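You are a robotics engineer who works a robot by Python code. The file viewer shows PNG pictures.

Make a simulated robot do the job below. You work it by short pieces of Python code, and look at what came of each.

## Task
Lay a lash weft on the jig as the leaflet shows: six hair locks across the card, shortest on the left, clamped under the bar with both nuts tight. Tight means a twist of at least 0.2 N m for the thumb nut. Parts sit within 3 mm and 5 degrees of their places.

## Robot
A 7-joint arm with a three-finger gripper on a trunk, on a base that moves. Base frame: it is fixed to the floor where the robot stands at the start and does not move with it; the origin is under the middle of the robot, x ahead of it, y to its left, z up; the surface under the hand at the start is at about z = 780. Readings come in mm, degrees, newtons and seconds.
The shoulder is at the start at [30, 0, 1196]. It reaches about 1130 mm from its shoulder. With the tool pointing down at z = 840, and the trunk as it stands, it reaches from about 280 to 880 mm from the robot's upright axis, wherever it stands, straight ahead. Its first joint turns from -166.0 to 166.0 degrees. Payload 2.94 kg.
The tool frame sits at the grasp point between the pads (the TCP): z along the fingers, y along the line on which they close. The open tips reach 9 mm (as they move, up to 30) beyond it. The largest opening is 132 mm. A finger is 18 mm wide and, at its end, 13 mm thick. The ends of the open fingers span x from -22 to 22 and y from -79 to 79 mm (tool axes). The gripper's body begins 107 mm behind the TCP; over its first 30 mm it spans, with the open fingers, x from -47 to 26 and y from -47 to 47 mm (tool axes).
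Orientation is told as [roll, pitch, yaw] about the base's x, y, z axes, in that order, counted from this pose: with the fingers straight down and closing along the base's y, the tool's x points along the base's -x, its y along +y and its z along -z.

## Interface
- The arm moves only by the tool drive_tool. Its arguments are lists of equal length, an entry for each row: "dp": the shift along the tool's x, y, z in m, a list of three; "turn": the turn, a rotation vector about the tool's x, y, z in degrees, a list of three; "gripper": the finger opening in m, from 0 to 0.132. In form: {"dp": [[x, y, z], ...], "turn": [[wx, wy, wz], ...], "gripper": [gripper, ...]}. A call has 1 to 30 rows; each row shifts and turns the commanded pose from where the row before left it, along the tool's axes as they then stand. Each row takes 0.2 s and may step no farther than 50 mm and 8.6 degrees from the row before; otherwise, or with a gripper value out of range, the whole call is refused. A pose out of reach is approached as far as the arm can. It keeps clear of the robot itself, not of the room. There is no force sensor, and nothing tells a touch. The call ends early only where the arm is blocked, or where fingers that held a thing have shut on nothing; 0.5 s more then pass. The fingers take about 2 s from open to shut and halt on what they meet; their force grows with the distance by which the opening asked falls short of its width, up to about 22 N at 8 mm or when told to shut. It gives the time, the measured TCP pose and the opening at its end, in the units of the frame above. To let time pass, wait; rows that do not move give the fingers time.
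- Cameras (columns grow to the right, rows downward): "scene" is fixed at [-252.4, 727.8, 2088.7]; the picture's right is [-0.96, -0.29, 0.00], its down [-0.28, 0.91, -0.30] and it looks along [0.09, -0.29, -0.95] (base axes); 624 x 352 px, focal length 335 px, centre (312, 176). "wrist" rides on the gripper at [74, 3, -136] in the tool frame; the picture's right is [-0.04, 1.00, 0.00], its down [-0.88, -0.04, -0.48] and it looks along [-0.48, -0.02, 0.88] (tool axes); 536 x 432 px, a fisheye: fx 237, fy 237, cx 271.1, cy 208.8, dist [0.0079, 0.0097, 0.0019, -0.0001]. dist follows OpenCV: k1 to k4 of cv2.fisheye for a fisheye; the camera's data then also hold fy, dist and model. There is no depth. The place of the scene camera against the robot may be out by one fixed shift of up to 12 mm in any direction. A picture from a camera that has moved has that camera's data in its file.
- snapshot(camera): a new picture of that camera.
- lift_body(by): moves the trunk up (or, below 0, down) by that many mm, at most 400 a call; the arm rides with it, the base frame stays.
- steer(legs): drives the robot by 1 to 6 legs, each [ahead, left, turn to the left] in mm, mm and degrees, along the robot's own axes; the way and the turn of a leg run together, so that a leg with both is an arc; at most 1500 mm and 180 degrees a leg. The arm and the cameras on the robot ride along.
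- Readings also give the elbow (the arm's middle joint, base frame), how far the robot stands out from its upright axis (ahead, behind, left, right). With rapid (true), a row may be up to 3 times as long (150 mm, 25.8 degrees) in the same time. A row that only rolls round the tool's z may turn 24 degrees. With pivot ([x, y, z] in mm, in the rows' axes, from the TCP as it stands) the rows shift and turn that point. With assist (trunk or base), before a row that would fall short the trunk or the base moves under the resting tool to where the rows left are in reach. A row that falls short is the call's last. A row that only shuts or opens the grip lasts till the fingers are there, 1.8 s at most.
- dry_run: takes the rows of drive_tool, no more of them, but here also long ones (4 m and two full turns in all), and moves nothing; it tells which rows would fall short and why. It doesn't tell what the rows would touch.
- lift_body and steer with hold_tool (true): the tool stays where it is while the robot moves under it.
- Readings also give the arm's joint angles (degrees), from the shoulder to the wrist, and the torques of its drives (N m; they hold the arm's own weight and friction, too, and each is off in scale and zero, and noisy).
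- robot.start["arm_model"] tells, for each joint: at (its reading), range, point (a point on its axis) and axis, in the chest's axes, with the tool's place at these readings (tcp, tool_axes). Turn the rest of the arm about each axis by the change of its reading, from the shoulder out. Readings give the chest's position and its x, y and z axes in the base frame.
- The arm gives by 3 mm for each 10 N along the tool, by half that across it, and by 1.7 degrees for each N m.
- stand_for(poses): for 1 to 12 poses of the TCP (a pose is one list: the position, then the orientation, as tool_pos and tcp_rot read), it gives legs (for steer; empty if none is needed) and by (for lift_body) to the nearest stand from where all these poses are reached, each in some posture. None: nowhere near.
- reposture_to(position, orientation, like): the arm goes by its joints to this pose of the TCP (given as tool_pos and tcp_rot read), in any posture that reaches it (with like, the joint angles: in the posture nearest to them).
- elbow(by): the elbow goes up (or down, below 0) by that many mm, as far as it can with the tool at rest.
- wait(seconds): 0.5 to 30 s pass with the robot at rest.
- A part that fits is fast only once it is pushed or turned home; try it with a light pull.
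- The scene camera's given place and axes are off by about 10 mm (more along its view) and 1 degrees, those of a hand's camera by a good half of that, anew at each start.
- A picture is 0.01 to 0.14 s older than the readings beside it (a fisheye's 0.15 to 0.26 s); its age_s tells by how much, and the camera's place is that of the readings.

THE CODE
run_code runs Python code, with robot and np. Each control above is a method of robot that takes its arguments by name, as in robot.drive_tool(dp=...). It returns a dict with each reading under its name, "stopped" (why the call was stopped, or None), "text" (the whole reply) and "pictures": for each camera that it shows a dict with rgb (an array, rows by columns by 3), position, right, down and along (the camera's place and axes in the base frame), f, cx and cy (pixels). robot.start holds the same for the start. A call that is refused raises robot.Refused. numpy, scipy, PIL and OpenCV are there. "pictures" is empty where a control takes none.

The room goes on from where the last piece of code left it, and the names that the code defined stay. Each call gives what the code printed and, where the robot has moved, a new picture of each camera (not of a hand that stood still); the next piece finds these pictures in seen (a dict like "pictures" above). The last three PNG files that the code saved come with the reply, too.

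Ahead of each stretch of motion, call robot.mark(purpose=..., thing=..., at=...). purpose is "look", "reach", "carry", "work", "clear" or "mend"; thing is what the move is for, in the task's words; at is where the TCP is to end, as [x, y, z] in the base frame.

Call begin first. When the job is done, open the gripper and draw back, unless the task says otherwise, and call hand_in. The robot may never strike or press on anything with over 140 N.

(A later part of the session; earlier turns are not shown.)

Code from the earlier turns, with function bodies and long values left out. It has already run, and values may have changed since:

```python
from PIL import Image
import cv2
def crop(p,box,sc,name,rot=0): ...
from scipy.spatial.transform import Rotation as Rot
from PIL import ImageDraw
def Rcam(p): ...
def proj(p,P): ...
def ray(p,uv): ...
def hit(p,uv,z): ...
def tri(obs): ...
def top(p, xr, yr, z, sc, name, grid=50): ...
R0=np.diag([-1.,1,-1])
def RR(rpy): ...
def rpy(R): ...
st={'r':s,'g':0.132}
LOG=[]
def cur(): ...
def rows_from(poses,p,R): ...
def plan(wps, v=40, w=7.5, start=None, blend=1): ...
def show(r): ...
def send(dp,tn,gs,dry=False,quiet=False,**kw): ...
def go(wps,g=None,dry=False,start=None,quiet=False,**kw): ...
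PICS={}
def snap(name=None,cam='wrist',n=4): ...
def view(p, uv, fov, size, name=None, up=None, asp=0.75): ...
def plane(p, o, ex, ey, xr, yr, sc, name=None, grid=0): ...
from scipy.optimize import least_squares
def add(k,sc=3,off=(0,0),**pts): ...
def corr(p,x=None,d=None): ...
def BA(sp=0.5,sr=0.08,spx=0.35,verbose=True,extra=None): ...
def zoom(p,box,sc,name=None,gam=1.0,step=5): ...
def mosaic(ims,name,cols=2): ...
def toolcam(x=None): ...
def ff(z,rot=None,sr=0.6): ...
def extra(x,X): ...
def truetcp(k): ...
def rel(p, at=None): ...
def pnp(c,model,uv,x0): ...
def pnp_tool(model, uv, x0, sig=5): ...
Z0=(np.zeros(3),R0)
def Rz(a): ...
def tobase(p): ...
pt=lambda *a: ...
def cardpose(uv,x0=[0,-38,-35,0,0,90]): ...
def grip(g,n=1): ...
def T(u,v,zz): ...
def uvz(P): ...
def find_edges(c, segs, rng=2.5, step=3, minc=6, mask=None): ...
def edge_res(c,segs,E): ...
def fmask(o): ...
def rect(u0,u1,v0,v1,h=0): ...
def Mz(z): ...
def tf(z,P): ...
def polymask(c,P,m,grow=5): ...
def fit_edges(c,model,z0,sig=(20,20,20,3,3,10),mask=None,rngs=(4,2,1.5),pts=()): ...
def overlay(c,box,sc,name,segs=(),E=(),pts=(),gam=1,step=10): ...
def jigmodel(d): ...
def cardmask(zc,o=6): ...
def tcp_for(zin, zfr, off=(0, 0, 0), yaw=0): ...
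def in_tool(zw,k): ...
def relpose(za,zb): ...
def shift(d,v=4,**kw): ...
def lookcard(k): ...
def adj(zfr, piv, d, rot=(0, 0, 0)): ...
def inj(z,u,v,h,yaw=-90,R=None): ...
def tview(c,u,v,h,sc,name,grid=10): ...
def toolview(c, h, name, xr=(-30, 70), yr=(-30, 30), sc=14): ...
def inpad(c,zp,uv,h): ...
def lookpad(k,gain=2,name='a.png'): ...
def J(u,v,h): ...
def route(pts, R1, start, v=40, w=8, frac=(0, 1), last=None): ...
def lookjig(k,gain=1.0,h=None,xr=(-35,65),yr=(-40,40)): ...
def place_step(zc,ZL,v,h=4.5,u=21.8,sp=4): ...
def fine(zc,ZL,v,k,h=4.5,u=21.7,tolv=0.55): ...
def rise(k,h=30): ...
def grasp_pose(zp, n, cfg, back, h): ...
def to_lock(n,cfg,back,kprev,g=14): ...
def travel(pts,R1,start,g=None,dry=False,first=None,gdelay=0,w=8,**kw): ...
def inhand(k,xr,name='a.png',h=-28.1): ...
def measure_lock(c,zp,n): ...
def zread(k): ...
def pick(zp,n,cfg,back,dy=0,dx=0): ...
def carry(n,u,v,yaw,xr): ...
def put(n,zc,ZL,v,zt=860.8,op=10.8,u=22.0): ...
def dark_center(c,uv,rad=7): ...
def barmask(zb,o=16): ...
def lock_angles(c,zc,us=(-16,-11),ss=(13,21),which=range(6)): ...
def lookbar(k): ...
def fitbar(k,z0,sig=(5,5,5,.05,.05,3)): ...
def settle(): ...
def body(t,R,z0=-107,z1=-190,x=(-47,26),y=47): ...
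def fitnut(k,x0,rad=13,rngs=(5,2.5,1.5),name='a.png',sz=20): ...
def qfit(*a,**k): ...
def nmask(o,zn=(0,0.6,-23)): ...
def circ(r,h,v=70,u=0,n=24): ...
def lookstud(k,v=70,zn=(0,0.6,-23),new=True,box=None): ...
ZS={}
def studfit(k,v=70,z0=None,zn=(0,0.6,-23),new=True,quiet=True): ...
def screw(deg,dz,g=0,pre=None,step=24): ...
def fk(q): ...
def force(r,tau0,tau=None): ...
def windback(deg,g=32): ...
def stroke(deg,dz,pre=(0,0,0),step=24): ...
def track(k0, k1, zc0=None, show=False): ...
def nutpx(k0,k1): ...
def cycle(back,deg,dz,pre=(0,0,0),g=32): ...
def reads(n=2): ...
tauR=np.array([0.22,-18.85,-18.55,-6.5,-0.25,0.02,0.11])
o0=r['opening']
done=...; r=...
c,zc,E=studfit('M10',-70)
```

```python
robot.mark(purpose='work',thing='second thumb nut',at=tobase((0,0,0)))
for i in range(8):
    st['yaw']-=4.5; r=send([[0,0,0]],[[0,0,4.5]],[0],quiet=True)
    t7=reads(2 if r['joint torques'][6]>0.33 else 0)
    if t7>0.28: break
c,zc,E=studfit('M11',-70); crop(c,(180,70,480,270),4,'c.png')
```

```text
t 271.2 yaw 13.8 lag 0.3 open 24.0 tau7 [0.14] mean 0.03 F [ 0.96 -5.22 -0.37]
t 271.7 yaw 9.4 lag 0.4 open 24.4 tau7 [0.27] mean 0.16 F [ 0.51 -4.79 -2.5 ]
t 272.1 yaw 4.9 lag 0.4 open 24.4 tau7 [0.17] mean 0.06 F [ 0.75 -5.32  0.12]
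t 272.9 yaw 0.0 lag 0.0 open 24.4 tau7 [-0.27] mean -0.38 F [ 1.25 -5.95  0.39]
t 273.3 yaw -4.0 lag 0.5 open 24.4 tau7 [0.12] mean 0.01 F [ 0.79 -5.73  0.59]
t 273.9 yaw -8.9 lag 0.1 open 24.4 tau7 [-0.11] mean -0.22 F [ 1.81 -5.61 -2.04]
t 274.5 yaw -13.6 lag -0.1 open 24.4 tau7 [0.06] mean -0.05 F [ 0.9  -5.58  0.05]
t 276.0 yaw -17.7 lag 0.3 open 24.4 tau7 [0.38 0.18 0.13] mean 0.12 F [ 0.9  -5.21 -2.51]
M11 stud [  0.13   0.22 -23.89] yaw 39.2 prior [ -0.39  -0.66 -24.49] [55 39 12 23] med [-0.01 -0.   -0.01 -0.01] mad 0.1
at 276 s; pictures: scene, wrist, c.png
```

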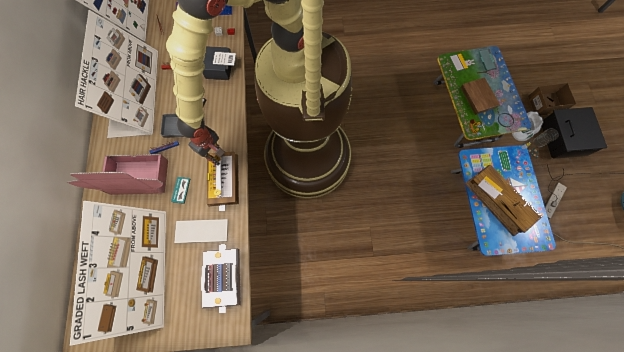

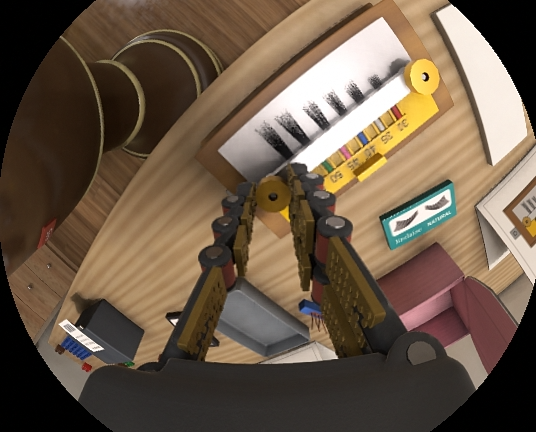

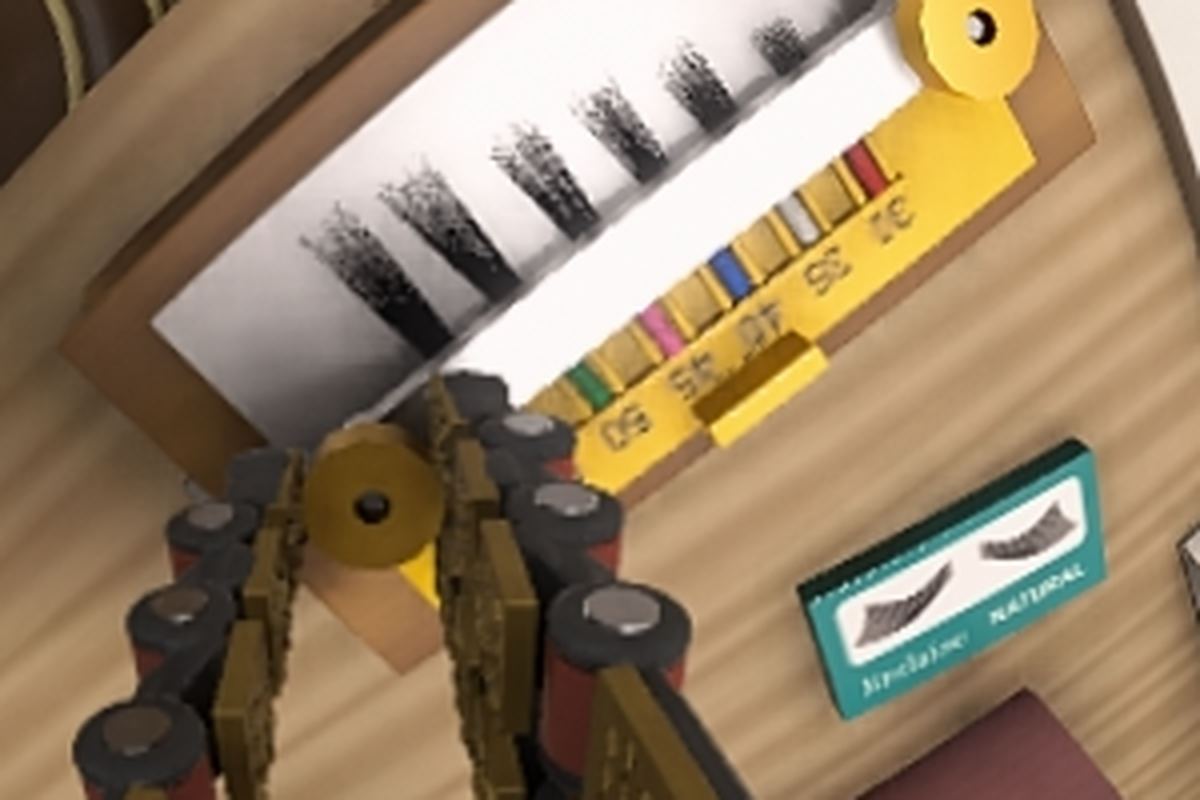

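```python
from scipy.ndimage import map_coordinates,gaussian_filter1d
def facets(k,cen=None,zt=-22.5,rng=((140,220),(-45,45)),ret=False):
    c=rel(PICS[k],Z0); im=c['rgb'].astype(float)
    if cen is None: cen=np.array([0.3,0.7,zt])
    cen=np.array(cen,float)
    for it in range(3):
        a=np.radians(np.concatenate([np.arange(*r_,2.) for r_ in rng])); w=(2.0,1.2,1.0)[it]; rr=np.arange(12.7-w,12.7+w,.05)
        P=cen+np.stack([np.cos(a)[:,None]*rr,np.sin(a)[:,None]*rr,0*a[:,None]*rr],-1); uv=proj(c,P)
        pr=np.stack([map_coordinates(im[...,i],[uv[...,1],uv[...,0]],order=3) for i in range(3)],-1)
        g=np.linalg.norm(gaussian_filter1d(pr,4,axis=1,order=1,mode='nearest'),axis=-1); r=rr[g.argmax(1)]; wt=np.minimum(g.max(1),np.median(g.max(1)))
        A=np.c_[np.ones_like(a),np.cos(a),np.sin(a),np.cos(12*a),np.sin(12*a)]
        x=least_squares(lambda x:(A@x-r)*wt/wt.max(),np.r_[12.7,0,0,0,0],loss='cauchy',f_scale=.15).x; cen[:2]+=x[1:3]
    ph=np.degrees(np.arctan2(x[4],x[3]))/12; yaw=rpy(c['tcp'][1])[2]
    print(k,'cen',cen,'r',x[0].round(2),'amp',np.hypot(x[3],x[4]).round(2),'phase in hand',round(ph%30,1),'in room',round((ph+yaw)%30,1),'open',c['opening'],'res',np.median(np.abs(A@x-r)).round(2))
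for k in['N4','N5','N6','N7','N8','N9','N10','N11','N12','N13','N14','N15','N16','N17','M2','M3','M4','M5','M6','M7','M8','M9','M10','M11']: facets(k)
for k in['M3','M4','M6','M9','M10','M11']:
    facets(k,tf(ZS[k][0],(0,70,27.5)),rng=((0,360),))
```

```text
N4 cen [ -0.14   0.94 -22.5 ] r 12.91 amp 0.11 phase in hand 25.6 in room 17.1 open 24.1 res 0.12
N5 cen [ -0.27   0.74 -22.5 ] r 12.89 amp 0.08 phase in hand 25.8 in room 21.0 open 24.1 res 0.12
N6 cen [ -0.29   0.9  -22.5 ] r 12.9 amp 0.09 phase in hand 26.1 in room 21.3 open 24.1 res 0.09
N7 cen [ -0.3    0.86 -22.5 ] r 12.88 amp 0.13 phase in hand 24.9 in room 20.1 open 24.1 res 0.1
N8 cen [ -0.28   0.67 -22.5 ] r 12.95 amp 0.21 phase in hand 25.1 in room 5.3 open 24.1 res 0.11
N9 cen [ -0.26   0.81 -22.5 ] r 12.94 amp 0.25 phase in hand 25.2 in room 22.0 open 24.1 res 0.11
N10 cen [  0.93   0.36 -22.5 ] r 12.67 amp 0.17 phase in hand 16.0 in room 16.2 open 30.9 res 0.1
N11 cen [  0.7   0.5 -22.5] r 12.7 amp 0.27 phase in hand 18.3 in room 15.0 open 24.0 res 0.14
N12 cen [  0.99   0.88 -22.5 ] r 12.83 amp 0.17 phase in hand 15.1 in room 11.9 open 24.5 res 0.11
N13 cen [  0.28   0.34 -22.5 ] r 12.82 amp 0.18 phase in hand 11.2 in room 7.9 open 24.5 res 0.1
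N14 cen [  0.72   0.83 -22.5 ] r 12.85 amp 0.26 phase in hand 7.6 in room 4.6 open 24.0 res 0.12
N15 cen [  0.85   0.99 -22.5 ] r 12.91 amp 0.16 phase in hand 19.6 in room 16.5 open 24.6 res 0.11
N16 cen [  1.13   0.9  -22.5 ] r 12.87 amp 0.13 phase in hand 21.2 in room 14.8 open 24.6 res 0.12
N17 cen [  0.28   0.56 -22.5 ] r 13.37 amp 0.04 phase in hand 13.4 in room 19.6 open 24.5 res 0.07
M2 cen [  0.22   0.84 -22.5 ] r 12.87 amp 0.19 phase in hand 6.3 in room 27.4 open 24.5 res 0.11
M3 cen [  0.24   1.   -22.5 ] r 12.75 amp 0.16 phase in hand 9.7 in room 27.6 open 24.5 res 0.08
M4 cen [  0.23   0.88 -22.5 ] r 12.65 amp 0.15 phase in hand 9.9 in room 27.8 open 24.5 res 0.1
M5 cen [  0.25   1.12 -22.5 ] r 12.67 amp 0.14 phase in hand 6.9 in room 24.8 open 24.5 res 0.16
M6 cen [  0.19   0.81 -22.5 ] r 12.59 amp 0.12 phase in hand 9.8 in room 24.7 open 24.5 res 0.08
M7 cen [ -0.4   0.9 -22.5] r 12.5 amp 0.19 phase in hand 4.7 in room 19.8 open 24.5 res 0.14
M8 cen [  1.41   0.2  -22.5 ] r 12.7 amp 0.22 phase in hand 7.1 in room 22.1 open 24.0 res 0.13
M9 cen [  0.45   0.89 -22.5 ] r 12.67 amp 0.13 phase in hand 3.6 in room 18.4 open 24.8 res 0.09
M10 cen [ -0.01   0.67 -22.5 ] r 12.75 amp 0.13 phase in hand 5.4 in room 23.6 open 24.0 res 0.12
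M11 cen [ -0.12   0.79 -22.5 ] r 12.76 amp 0.14 phase in hand 4.2 in room 16.5 open 24.4 res 0.09
M3 cen [ -64.33 -126.21  -71.77] r 12.84 amp 0.21 phase in hand 26.6 in room 14.5 open 24.5 res 0.11
M4 cen [ -61.68 -124.38  -36.73] r 12.79 amp 0.16 phase in hand 29.5 in room 17.4 open 24.5 res 0.1
M6 cen [-111.62  -82.78  -26.48] r 12.8 amp 0.18 phase in hand 1.8 in room 16.7 open 24.5 res 0.07
M9 cen [-111.53  -83.1   -21.92] r 12.81 amp 0.14 phase in hand 3.5 in room 18.3 open 24.8 res 0.08
M10 cen [ -8.74 140.21 -21.85] r 12.68 amp 0.2 phase in hand 27.1 in room 15.3 open 24.0 res 0.11
M11 cen [-88.84 109.09 -21.43] r 12.76 amp 0.18 phase in hand 4.5 in room 16.8 open 24.4 res 0.07
at 276 s; pictures: none, as the robot has not moved
```

```python
def twist(deg,dbase=(0,0,0),prof=(.35,.3,.2,.1,.05)):
    t,R=cur(); poses=[(t+np.array(dbase,float)*min(1,s*2),R@Rot.from_rotvec([0,0,deg*s],degrees=True).as_matrix()) for s in np.cumsum(prof)]
    dp,tn=rows_from(poses,t,R); st['yaw']-=deg; return send(dp,tn,[0]*len(dp),quiet=True)
robot.mark(purpose='work',thing='second thumb nut',at=tobase((0,0,0)))
twist(15,(0.12,-0.7,-0.2)); reads(2)
c,zc,E=studfit('M12',-70); facets('M12')
mosaic([toolview(rel(PICS[k],Z0),-22.5,None,(-17,19),(-16,16),16) for k in('M11','M12')],'a.png');
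```

```text
t 278.2 yaw -32.9 lag 0.1 open 24.4 tau7 [0.08 0.16 0.16] mean 0.023 F [ 0.38 -4.93 -2.24]
M12 stud [  0.2    0.44 -23.73] yaw 54.3 prior [ -0.71  -0.85 -24.73] [49 41  7 16] med [-0.   -0.   -0.01 -0.02] mad 0.02
M12 cen [  0.06   0.72 -22.5 ] r 12.68 amp 0.15 phase in hand 6.7 in room 3.8 open 24.4 res 0.12
at 278 s; pictures: scene, wrist, a.png
```

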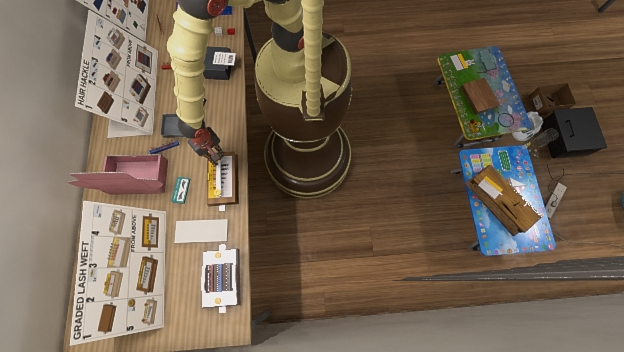

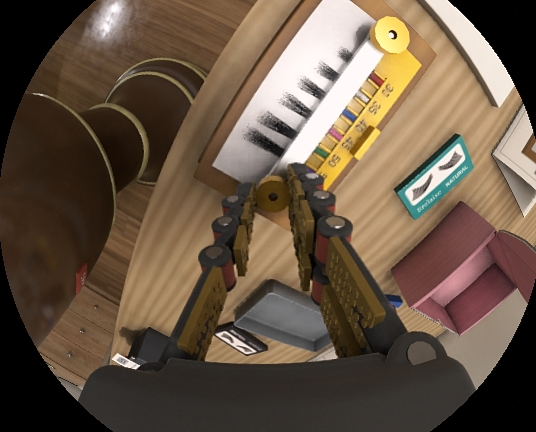

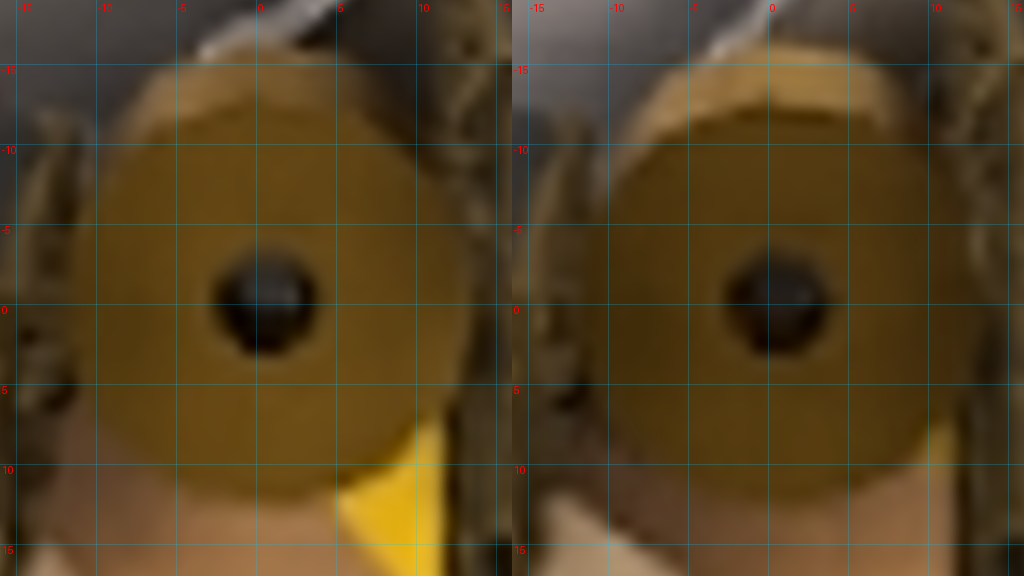

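```python
robot.mark(purpose='work',thing='second thumb nut',at=tobase((0,0,-0.5)))
twist(72,(0.05,-0.5,-0.5),prof=np.array([8,8,8,8,8,8,8,7,5,3,1])/72); reads(1)
c,zc,E=studfit('M13',-70); facets('M13'); track('M9','M13'); print(st['r']['joint angles'])
mosaic([zoom(PICS[k],(258,184,288,210),16,gam=.8) for k in('M9','M13','N14','N15')],'b.png');
```

```text
t 281.2 yaw -104.9 lag 0.1 open 24.4 tau7 [0.1  0.15] mean 0.015 F [-3.06 -0.45 -0.98]
M13 stud [ -0.27   1.51 -22.77] yaw 126.5 prior [ -0.44   1.14 -24.95] [45 55  0 22] med [0.   0.08 0.06] mad 0.09
M13 cen [  0.05   0.9  -22.5 ] r 12.6 amp 0.12 phase in hand 9.7 in room 24.8 open 24.4 res 0.11
M9 M13 scene moved by [-0.75 -0.14  1.49  0.19  0.16 -0.4 ] n 241 mad 0.11
[-42.1, 9.7, 44.0, 104.2, 0.1, 22.4, 166.9]
at 281 s; pictures: scene, wrist, b.png
```

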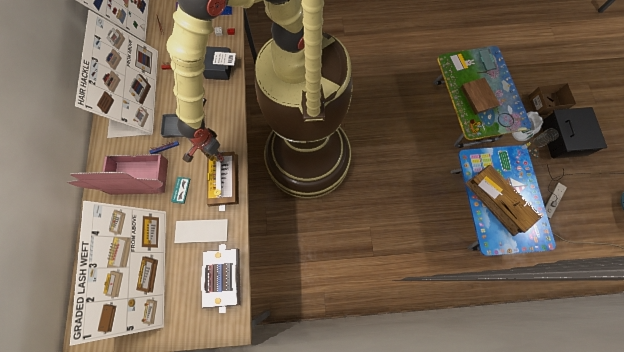

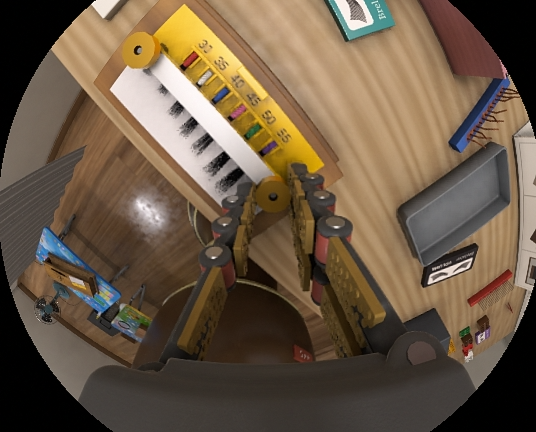

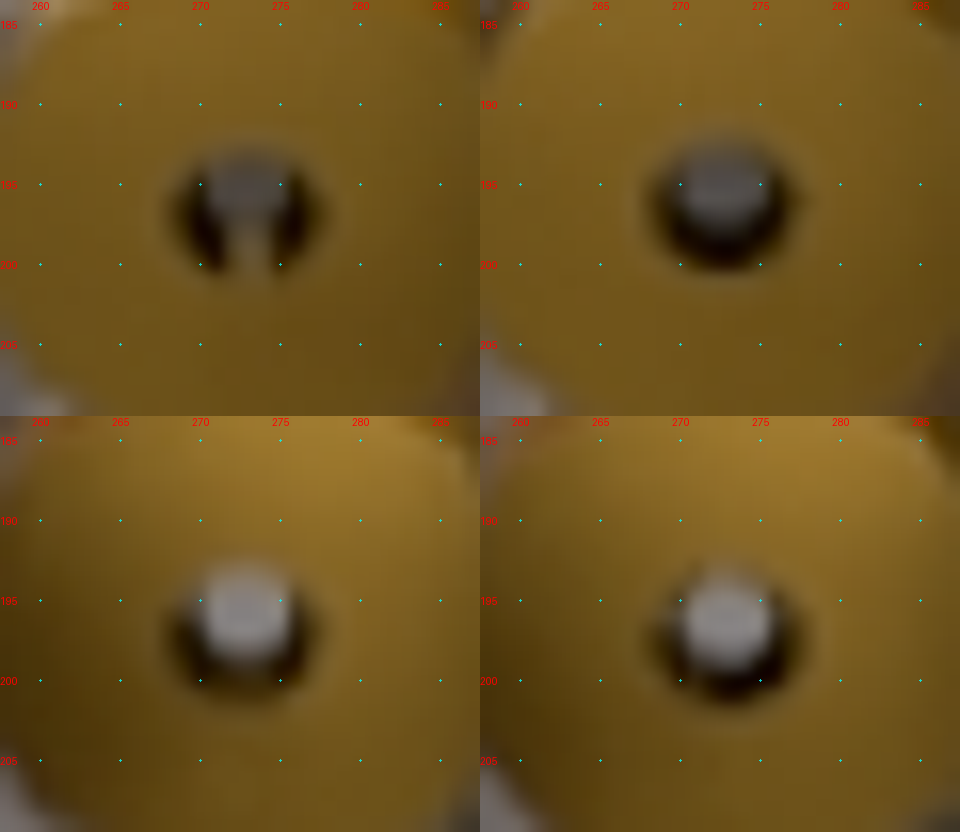

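```python
robot.mark(purpose='work',thing='second thumb nut',at=tobase((0,0,-0.2)))
cycle(333,45,0.1,pre=(0,0,0.2)); reads(1)
c,zc,E=studfit('M14',-70); facets('M14')
```

```text
t 286.3 pos [232.8, 398.6, 876.0] rot [0.0, -0.1, -176.7] open 24.2 stopped None
   q [-42.0, 9.5, 44.0, 104.5, 0.3, 21.8, -121.5] tau [0.51, -17.67, -17.52, -5.81, -0.19, 0.19, 0.18]
t 286.8 yaw -176.8 lag 0.2 open 24.2 tau7 [0.18 0.16] mean 0.06 F [0.41 0.36 2.28]
M14 stud [ -0.47   0.41 -24.05] yaw -161.7 prior [  0.27   1.84 -24.13] [21 52 10 26] med [ 0.07 -0.05  0.08 -0.07] mad 0.08
M14 cen [  0.39   0.47 -22.5 ] r 12.61 amp 0.21 phase in hand 2.2 in room 5.4 open 24.2 res 0.1
at 287 s; pictures: scene, wrist
```

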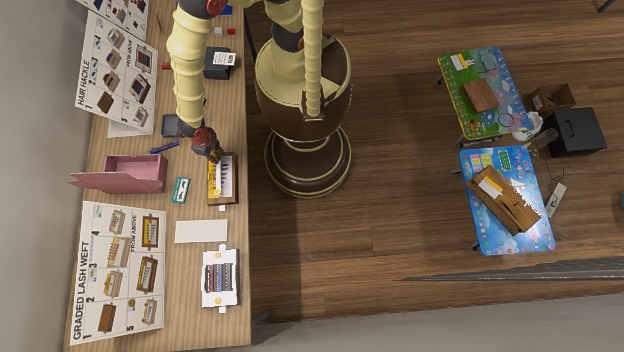

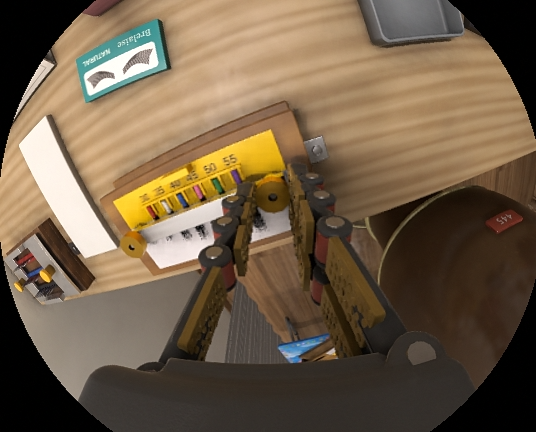

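```python
robot.mark(purpose='work',thing='second thumb nut',at=tobase((0,0,0)))
screw(105,0); reads(1)
c,zc,E=studfit('M15',-70); facets('M15')
```

```text
t 288.2 pos [232.4, 396.1, 876.3] rot [0.0, 0.6, 78.3] open 24.3 stopped None
   q [-42.1, 9.8, 43.7, 104.5, -0.4, 22.3, -15.7] tau [0.18, -19.8, -19.61, -7.63, 0.11, -0.65, 0.3]
t 288.7 yaw 78.1 lag 0.1 open 24.3 tau7 [0.3  0.37] mean 0.225 F [-0.05 -2.31 -0.15]
M15 stud [  0.34  -0.91 -24.01] yaw -56.6 prior [ -0.6   -0.09 -23.85] [54 17 20] med [-0.   -0.02 -0.11] mad 0.1
M15 cen [  1.12   0.04 -22.5 ] r 12.82 amp 0.19 phase in hand 12.6 in room 0.7 open 24.3 res 0.11
at 289 s; pictures: scene, wrist
```

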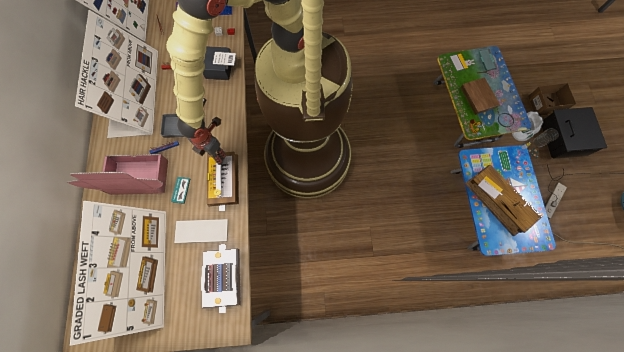

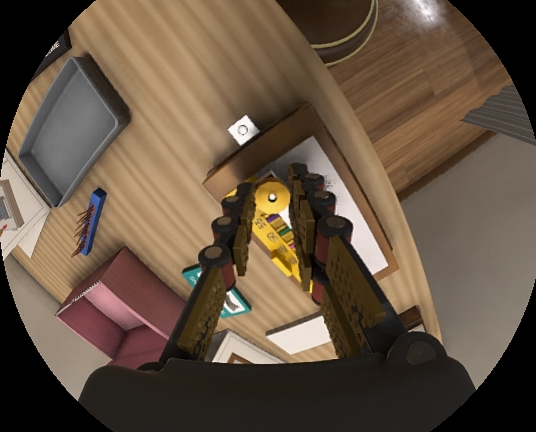

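```python
robot.mark(purpose='work',thing='second thumb nut',at=tobase((0,0,0)))
for i in range(6):
    twist(5,prof=(.65,.35)); t7=reads(1)
    snap('M16_%d'%i,n=6); facets('M16_%d'%i)
    if t7>0.3: reads(2); break
```

```text
t 289.9 yaw 73.1 lag 0.1 open 24.3 tau7 [0.22 0.16] mean 0.08 F [ 0.69 -1.19  2.15]
M16_0 cen [ -0.76   0.49 -22.5 ] r 12.7 amp 0.09 phase in hand 17.0 in room 0.1 open 24.3 res 0.12
t 291.1 yaw 68.3 lag 0.3 open 24.3 tau7 [0.28 0.32] mean 0.19 F [ 1.31 -0.27  1.93]
M16_1 cen [ -0.72   0.9  -22.5 ] r 12.75 amp 0.17 phase in hand 21.4 in room 29.7 open 24.3 res 0.11
t 292.3 yaw 63.4 lag 0.4 open 24.3 tau7 [0.2  0.25] mean 0.115 F [ 0.74 -0.28 -0.3 ]
M16_2 cen [ -0.42   1.06 -22.5 ] r 12.74 amp 0.27 phase in hand 25.3 in room 28.7 open 24.3 res 0.12
t 293.4 yaw 58.2 lag 0.2 open 24.3 tau7 [0.17 0.3 ] mean 0.125 F [ 2.8  -3.01 -0.27]
M16_3 cen [ -0.08   0.94 -22.5 ] r 12.92 amp 0.31 phase in hand 29.5 in room 27.7 open 24.3 res 0.12
t 294.5 yaw 53.3 lag 0.3 open 24.3 tau7 [0.07 0.26] mean 0.055 F [ 2.55 -3.16  1.82]
M16_4 cen [  0.09   0.99 -22.5 ] r 12.83 amp 0.28 phase in hand 5.4 in room 28.7 open 24.3 res 0.17
t 295.6 yaw 48.6 lag 0.6 open 24.3 tau7 [0.15 0.28] mean 0.105 F [ 2.39 -2.52 -0.6 ]
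M16_5 cen [  0.31   0.81 -22.5 ] r 12.8 amp 0.13 phase in hand 10.1 in room 28.7 open 24.3 res 0.11
at 296 s; pictures: scene, wrist
```

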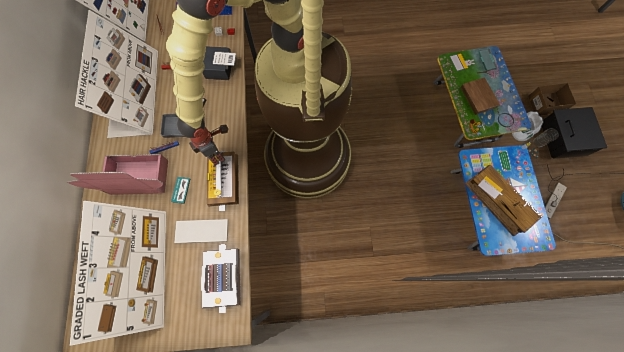

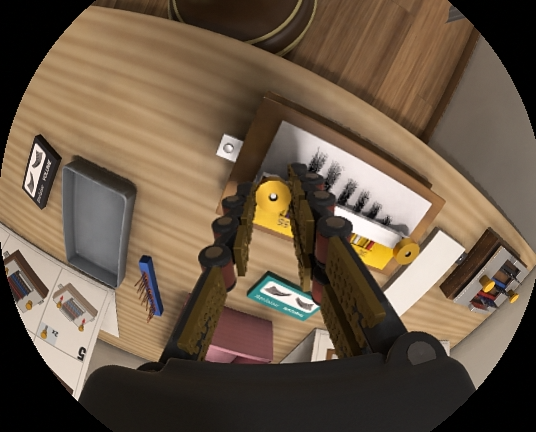

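```python
robot.mark(purpose='work',thing='second thumb nut',at=tobase((0,0,0)))
for i in range(5):
    twist(0.35,prof=(1.0,)); t7=reads(2)
    if t7>0.28: break
snap('M17',n=6); facets('M17')
```

```text
t 297.1 yaw 48.0 lag 0.35 open 24.3 tau7 [0.38 0.13 0.19] mean 0.123 F [-0.7  -2.26 -0.47]
t 298.4 yaw 47.8 lag 0.5 open 24.3 tau7 [0.24 0.34 0.26] mean 0.17 F [-0.74 -2.22  0.23]
t 299.7 yaw 47.4 lag 0.45 open 24.3 tau7 [0.21 0.28 0.22] mean 0.127 F [-0.64 -2.83  0.02]
t 301.0 yaw 47.0 lag 0.4 open 24.3 tau7 [0.23 0.31 0.16] mean 0.123 F [-0.4  -2.41 -0.07]
t 302.4 yaw 46.7 lag 0.45 open 24.3 tau7 [0.2  0.15 0.31] mean 0.11 F [-0.7  -2.68 -0.17]
M17 cen [  0.39   0.68 -22.5 ] r 12.85 amp 0.08 phase in hand 10.4 in room 27.1 open 24.3 res 0.09
at 302 s; pictures: scene, wrist
```

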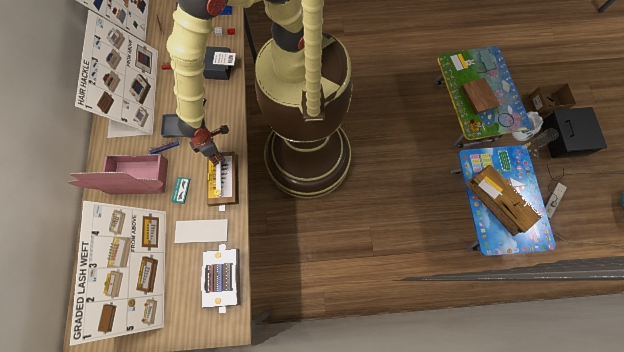

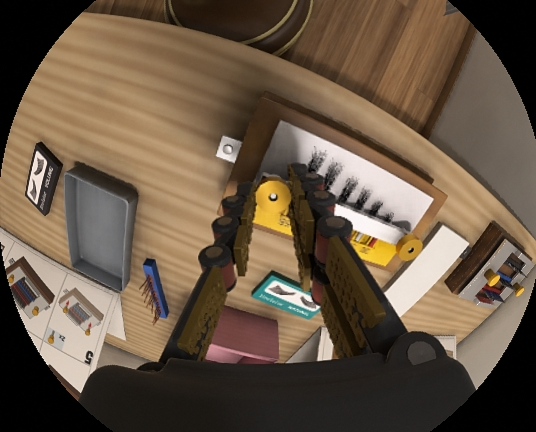

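```python
robot.mark(purpose='work',thing='second thumb nut',at=tobase((0,0,0)))
for i in range(5):
    twist(1.2,prof=(1.0,)); t7=reads(2)
    snap('M18_%d'%i,n=6); facets('M18_%d'%i)
    if t7>0.27: break
mosaic([zoom(PICS[k],(235,155,315,225),8,gam=.7) for k in('N17','M15','M17','M18_%d'%i)],'b.png');
```

```text
t 303.8 yaw 45.3 lag 0.25 open 24.0 tau7 [0.21 0.31 0.17] mean 0.12 F [-0.9  -2.23 -0.25]
M18_0 cen [  0.38   0.66 -22.5 ] r 12.81 amp 0.11 phase in hand 11.5 in room 26.8 open 24.0 res 0.1
t 305.4 yaw 44.0 lag 0.15 open 24.0 tau7 [0.23 0.26 0.3 ] mean 0.153 F [-1.14 -2.64  0.43]
M18_1 cen [  0.45   0.59 -22.5 ] r 12.81 amp 0.17 phase in hand 13.3 in room 27.3 open 24.0 res 0.11
t 306.9 yaw 42.9 lag 0.25 open 24.0 tau7 [0.26 0.24 0.29] mean 0.153 F [-0.97 -2.59 -0.07]
M18_2 cen [  0.61   0.54 -22.5 ] r 12.76 amp 0.13 phase in hand 17.0 in room 29.9 open 24.0 res 0.14
t 308.4 yaw 41.7 lag 0.25 open 24.0 tau7 [0.3  0.13 0.06] mean 0.053 F [-0.89 -2.56 -0.09]
M18_3 cen [  0.92   0.4  -22.5 ] r 12.82 amp 0.17 phase in hand 17.8 in room 29.5 open 24.0 res 0.12
t 310.0 yaw 40.6 lag 0.35 open 24.0 tau7 [0.18 0.19 0.16] mean 0.067 F [-0.83 -2.57 -0.03]
M18_4 cen [  1.03   0.46 -22.5 ] r 12.84 amp 0.13 phase in hand 15.1 in room 25.7 open 24.0 res 0.11
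at 310 s; pictures: scene, wrist, b.png
```

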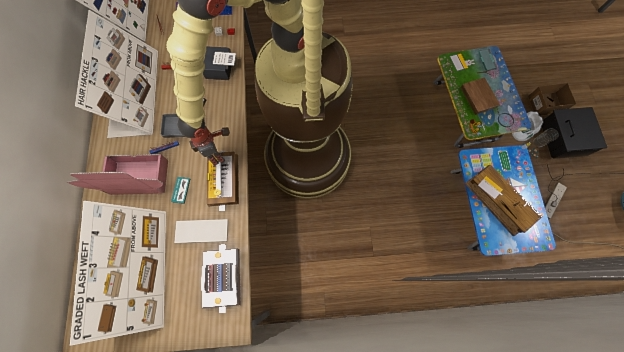

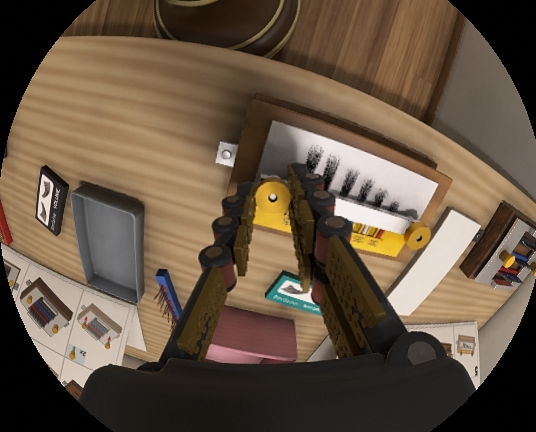

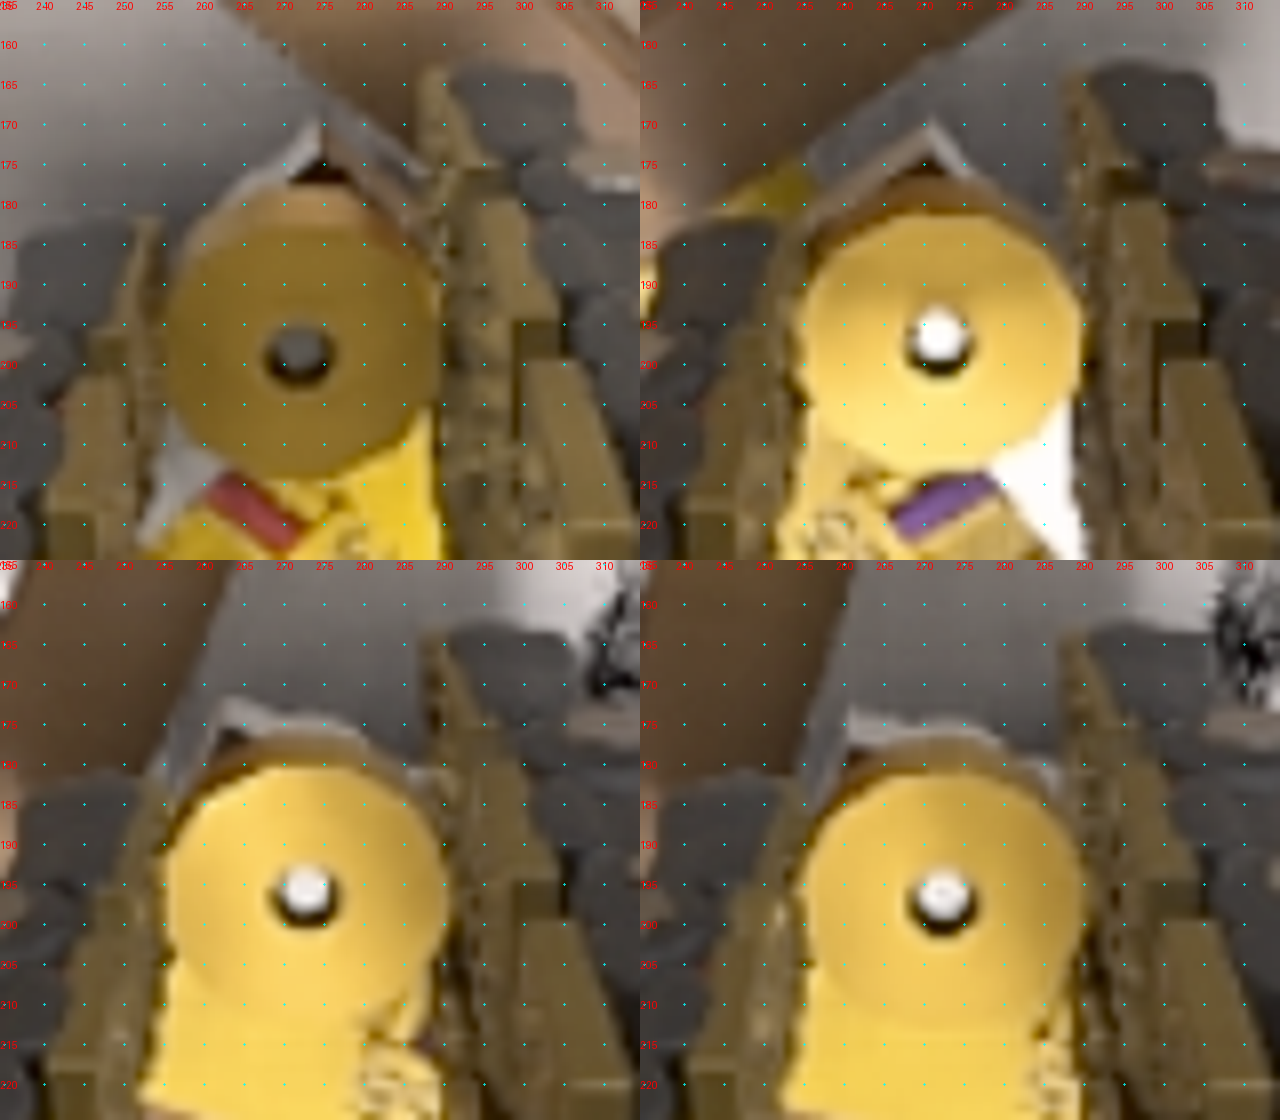

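```python
ks=['N4','N14','N17','M14','M15','M16_0','M16_1','M16_3','M18_4']
ims=[]
for k in ks:
    im=zoom(PICS[k],(222,155,332,235),4,gam=.6,step=10); ImageDraw.Draw(im).text((30,20),k,fill=(255,255,255)); ims.append(im)
Wd,Ht=ims[0].size; big=Image.new('RGB',(Wd*3,Ht*3))
for i,im in enumerate(ims): big.paste(im,((i%3)*Wd,(i//3)*Ht))
big.save('a.png')
def gradimg(k):
    im=np.log(PICS[k]['rgb'].astype(np.float32)+8); y=im[...,0]-im[...,2]; return cv2.GaussianBlur(y,(0,0),.6)
ref=gradimg('M18_4')
for k in ['N4','N9','N14','N15','N16','N17','M2','M9','M13','M14','M15']+['M16_%d'%i for i in range(6)]+['M17']+['M18_%d'%i for i in range(5)]:
    g=gradimg(k); out=[]
    for box in((240,186,253,215),(294,168,312,200),(228,212,250,245),(298,200,322,240),(198,255,232,300),(318,232,352,280)):
        t=ref[box[1]:box[3],box[0]:box[2]]; Wm=np.array([[1,0,box[0]],[0,1,box[1]]],np.float32)
        try: cc,Wm=cv2.findTransformECC(t,g,Wm,cv2.MOTION_TRANSLATION,(3,60,1e-5),None,1); out.append('(%5.2f %5.2f)'%(Wm[0,2]-box[0],Wm[1,2]-box[1]))
        except Exception as e: out.append('    fail     ')
    print('%-6s'%k,PICS[k]['opening'],*out)
```

```text
N4     24.1 (-0.41  0.00) ( 0.34  0.07) (-0.35 -0.27) ( 0.58  0.48) (-0.33 -0.20) ( 0.30 -0.37)
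N9     24.1 (-0.29  0.04) (-3.94 -2.58) (-0.15 -0.24) ( 0.54 -0.02) (-0.17 -0.57) ( 0.68  0.01)
N14    24.0 (-0.21 -0.26) ( 4.64 10.51) (-0.09 -0.49) ( 0.46  0.14) (-0.00 -0.61) ( 0.59 -0.01)
N15    24.6 (-0.23 -0.04) ( 4.74 10.80) (-0.11 -0.47) ( 0.51  0.12) (-0.11 -0.56) ( 0.63  0.01)
N16    24.6 (-0.21 -0.42) ( 4.44 10.31) (-0.10 -0.21) ( 0.48  0.25) (-0.18 -0.46) ( 0.12 -0.37)
N17    24.5 (-0.67  0.00) ( 0.05 -0.23) (-0.97  0.04) ( 0.57 -0.11) (-0.13 -0.51) ( 0.69 -0.66)
M2     24.5 (-0.56 -1.27) ( 0.36 -0.54) (-0.67 -0.90) ( 0.78 -0.67) (-0.84  0.32) ( 0.93 -0.16)
M9     24.8 (-0.33  0.01) ( 4.64 11.08) (-0.18  0.09) ( 0.41  0.50) (-0.24 -0.36) ( 0.37 -0.40)
M13    24.4 (-0.27 -0.18) ( 4.49 10.52) (-0.02  0.07) ( 0.36  0.55) (-0.21 -0.40) ( 0.29 -0.40)
M14    24.2 (-0.39 -0.19) (-0.40  0.05) (-0.65 -0.28) ( 0.12  0.09) (-0.10 -0.23) (-0.09 -0.51)
M15    24.3 (-0.35  0.20) ( 1.12  0.13) (-0.38  0.03) ( 0.79 -0.44) (-0.03 -0.71) ( 0.13 -0.86)
M16_0  24.3 ( 0.01  0.03) ( 0.70 -0.16) (-0.04  0.05) ( 0.43 -0.26) ( 0.12 -0.68) (-0.10 -0.65)
M16_1  24.3 ( 0.01  0.07) ( 0.59 -0.15) (-0.23  0.01) ( 0.40 -0.35) (-0.86 -0.08) ( 0.13 -0.47)
M16_2  24.3 (-0.02  0.11) ( 0.38 -0.14) (-0.13  0.02) ( 0.47 -0.20) (-1.40  0.65) (-0.25 -0.64)
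M16_3  24.3 (-0.09  0.16) ( 0.42 -0.11) (-0.09  0.00) ( 0.39 -0.20) (-1.04  0.43) (-0.30 -0.65)
M16_4  24.3 (-0.09  0.11) ( 0.37 -0.11) (-0.06 -0.03) ( 0.50  0.05) (-0.27 -0.01) (-0.21 -0.43)
M16_5  24.3 (-0.15  0.17) ( 0.25 -0.00) (-0.05  0.01) ( 0.25 -0.11) (-0.08  0.02) ( 0.28  0.14)
M17    24.3 (-0.16  0.11) ( 0.19 -0.05) (-0.05  0.05) ( 0.26 -0.06) (-0.08 -0.05) ( 0.23 -0.01)
M18_0  24.0 (-0.08  0.07) ( 0.20 -0.02) (-0.02 -0.01) ( 0.17 -0.06) (-0.05 -0.08) ( 0.15 -0.06)
M18_1  24.0 (-0.01 -0.01) ( 0.11 -0.10) (-0.05 -0.05) ( 0.13  0.14) (-0.07 -0.02) ( 0.14 -0.02)
M18_2  24.0 ( 0.01 -0.02) ( 0.08 -0.01) (-0.04  0.03) ( 0.07  0.14) (-0.12  0.04) ( 0.05 -0.07)
M18_3  24.0 ( 0.02 -0.01) ( 0.06 -0.04) (-0.01  0.02) ( 0.02  0.06) (-0.04  0.01) ( 0.01  0.01)
M18_4  24.0 ( 0.00  0.00) ( 0.00  0.00) ( 0.00  0.00) ( 0.00  0.00) ( 0.00  0.00) ( 0.00  0.00)
at 310 s; pictures: a.png
```

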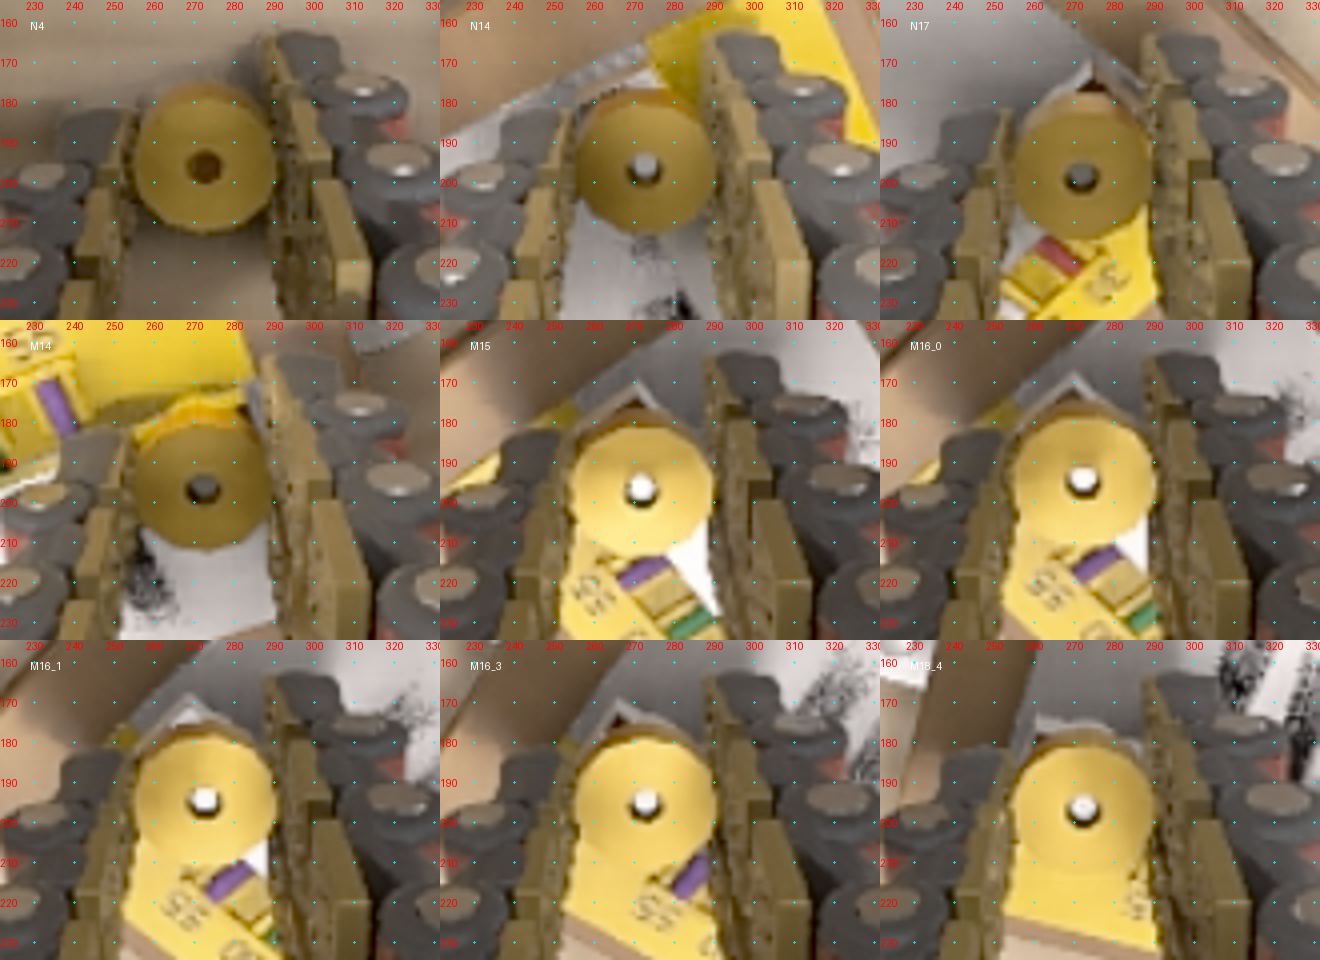

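```python
def spread(k):
    g=gradimg(k); out=[]
    for box in((228,212,250,245),(298,200,322,240)):
        t=ref[box[1]:box[3],box[0]:box[2]]; Wm=np.array([[1,0,box[0]],[0,1,box[1]]],np.float32)
        cc,Wm=cv2.findTransformECC(t,g,Wm,cv2.MOTION_TRANSLATION,(3,60,1e-5),None,1); out.append(round(float(Wm[0,2]-box[0]),2))
    return out
robot.mark(purpose='work',thing='second thumb nut',at=tobase((0,0,0)))
for i in range(6):
    twist(2.5,prof=(1.0,)); t7=reads(1)
    snap('M19_%d'%i,n=6); facets('M19_%d'%i); print('   spread',spread('M19_%d'%i))
    if t7>0.25: reads(3); break
```

```text
t 311.1 yaw 38.0 lag 0.25 open 24.0 tau7 [0.23 0.29] mean 0.15 F [-3.76 -2.36  0.15]
M19_0 cen [  1.08   0.33 -22.5 ] r 12.83 amp 0.19 phase in hand 16.1 in room 24.1 open 24.0 res 0.08
   spread [-0.08, 0.05]
t 312.0 yaw 35.7 lag 0.45 open 24.0 tau7 [0.31 0.45] mean 0.27 F [-4.37 -1.   -0.18]
M19_1 cen [  1.03   0.02 -22.5 ] r 12.84 amp 0.16 phase in hand 16.9 in room 22.6 open 24.0 res 0.1
   spread [-0.05, 0.01]
t 313.5 yaw 35.6 lag 0.35 open 24.0 tau7 [0.45 0.21 0.15 0.33] mean 0.175 F [-5.08 -0.16  0.01]
at 314 s; pictures: scene, wrist
```

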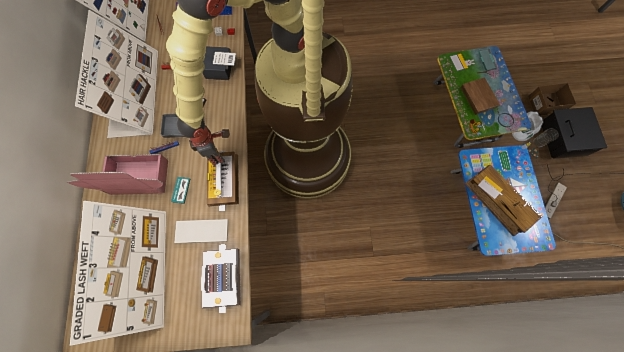

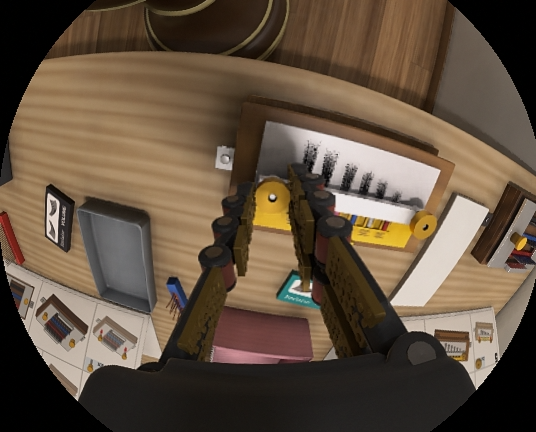

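```python
robot.mark(purpose='work',thing='second thumb nut',at=tobase((0,0,0)))
for i in range(4):
    twist(3,prof=(.6,.4)); t7=reads(2)
    snap('M20_%d'%i,n=6); facets('M20_%d'%i); print('   spread',spread('M20_%d'%i))
    if t7>0.27: reads(3); break
```

```text
t 315.2 yaw 32.8 lag 0.55 open 24.4 tau7 [0.38 0.32 0.3 ] mean 0.223 F [-4.   -2.35  0.35]
M20_0 cen [  1.14   0.02 -22.5 ] r 12.81 amp 0.09 phase in hand 16.9 in room 19.7 open 24.4 res 0.09
   spread [-0.3, 0.3]
t 317.0 yaw 29.8 lag 0.55 open 24.8 tau7 [0.32 0.33 0.35] mean 0.223 F [-2.33 -0.07 -0.38]
M20_1 cen [  0.62   0.09 -22.5 ] r 12.83 amp 0.21 phase in hand 26.9 in room 26.7 open 24.8 res 0.08
   spread [-0.74, 0.51]
t 318.8 yaw 26.6 lag 0.35 open 24.1 tau7 [0.15 0.23 0.17] mean 0.073 F [ 1.53 -0.57 -0.71]
M20_2 cen [ -0.53   0.55 -22.5 ] r 12.71 amp 0.24 phase in hand 28.8 in room 25.4 open 24.1 res 0.08
   spread [-0.12, -0.08]
t 320.5 yaw 23.7 lag 0.45 open 24.3 tau7 [0.28 0.33 0.29] mean 0.19 F [ 2.49 -1.82 -0.36]
M20_3 cen [ -0.61   0.71 -22.5 ] r 12.68 amp 0.17 phase in hand 1.5 in room 25.2 open 24.3 res 0.09
   spread [-0.16, -0.02]
at 321 s; pictures: scene, wrist
```

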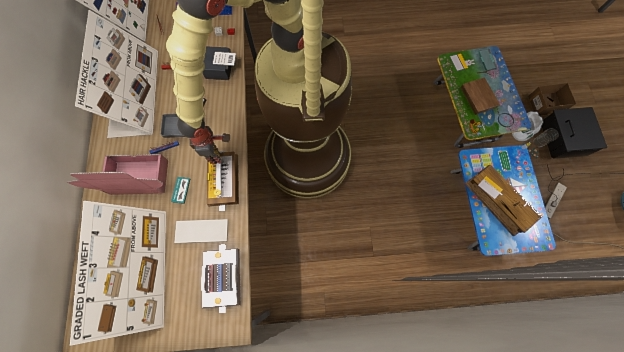

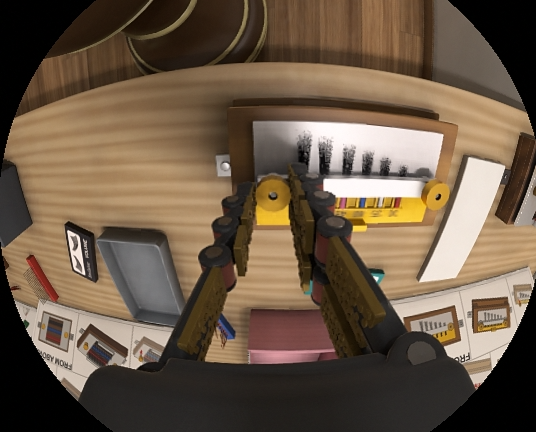

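```python
Pn=np.array([-0.45,0.5,0]); PV=np.array([4.5,0.4,0]); a=17.8
d=Pn-Rz(a)@PV; d[2]=-0.5
robot.mark(purpose='work',thing='second thumb nut',at=tobase(d))
poses=plan([(d,Rz(a)@R0)],start=Z0,w=8); dp,tn=rows_from(poses,*Z0)
send([[0,0,0]]+dp+[[0,0,0]],[[0,0,0]]+tn+[[0,0,0]],[.031]*(len(dp)+1)+[0]); st['yaw']+=a
def ptwist(deg,prof=(.6,.4)):
    poses=[(PV-Rz(-deg*s)@PV,Rz(-deg*s)@R0) for s in np.cumsum(prof)]
    dp,tn=rows_from(poses,*Z0); st['yaw']-=deg; return send(dp,tn,[0]*len(dp),quiet=True)
for i in range(3):
    ptwist(2.5); t7=reads(2)
    snap('M21_%d'%i,n=6); facets('M21_%d'%i,(4.5,0.4,-22)); print('   spread',spread('M21_%d'%i))
    if t7>0.29: reads(2); break
zoom(PICS['M21_%d'%i],(222,155,332,235),9,'a.png',gam=.7,step=10);
```

```text
t 323.4 pos [229.1, 395.5, 875.1] rot [-0.1, 0.5, 41.2] open 24.3 stopped None
   q [-42.3, 9.5, 43.9, 105.1, 0.1, 21.6, 21.1] tau [-0.84, -19.4, -18.38, -6.07, -0.08, -0.01, 0.14]
t 325.3 yaw 38.6 lag 0.05 open 24.3 tau7 [0.07 0.12 0.01] mean -0.043 F [ 1.35  0.11 -0.42]
M21_0 cen [  4.     0.31 -22.  ] r 12.89 amp 0.14 phase in hand 16.0 in room 24.6 open 24.3 res 0.14
   spread [-0.11, 0.04]
t 326.8 yaw 36.5 lag 0.45 open 23.7 tau7 [0.17 0.14 0.08] mean 0.02 F [ 0.68  0.8  -0.18]
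M21_1 cen [  4.13   0.35 -22.  ] r 12.82 amp 0.13 phase in hand 21.4 in room 27.9 open 23.7 res 0.12
   spread [-0.17, -0.01]
t 328.4 yaw 34.1 lag 0.55 open 23.7 tau7 [0.3  0.27 0.31] mean 0.183 F [ 1.55  1.1  -1.08]
M21_2 cen [  4.31   0.08 -22.  ] r 12.86 amp 0.19 phase in hand 22.6 in room 26.7 open 23.7 res 0.1
   spread [-0.15, 0.03]
at 328 s; pictures: scene, wrist, a.png
```

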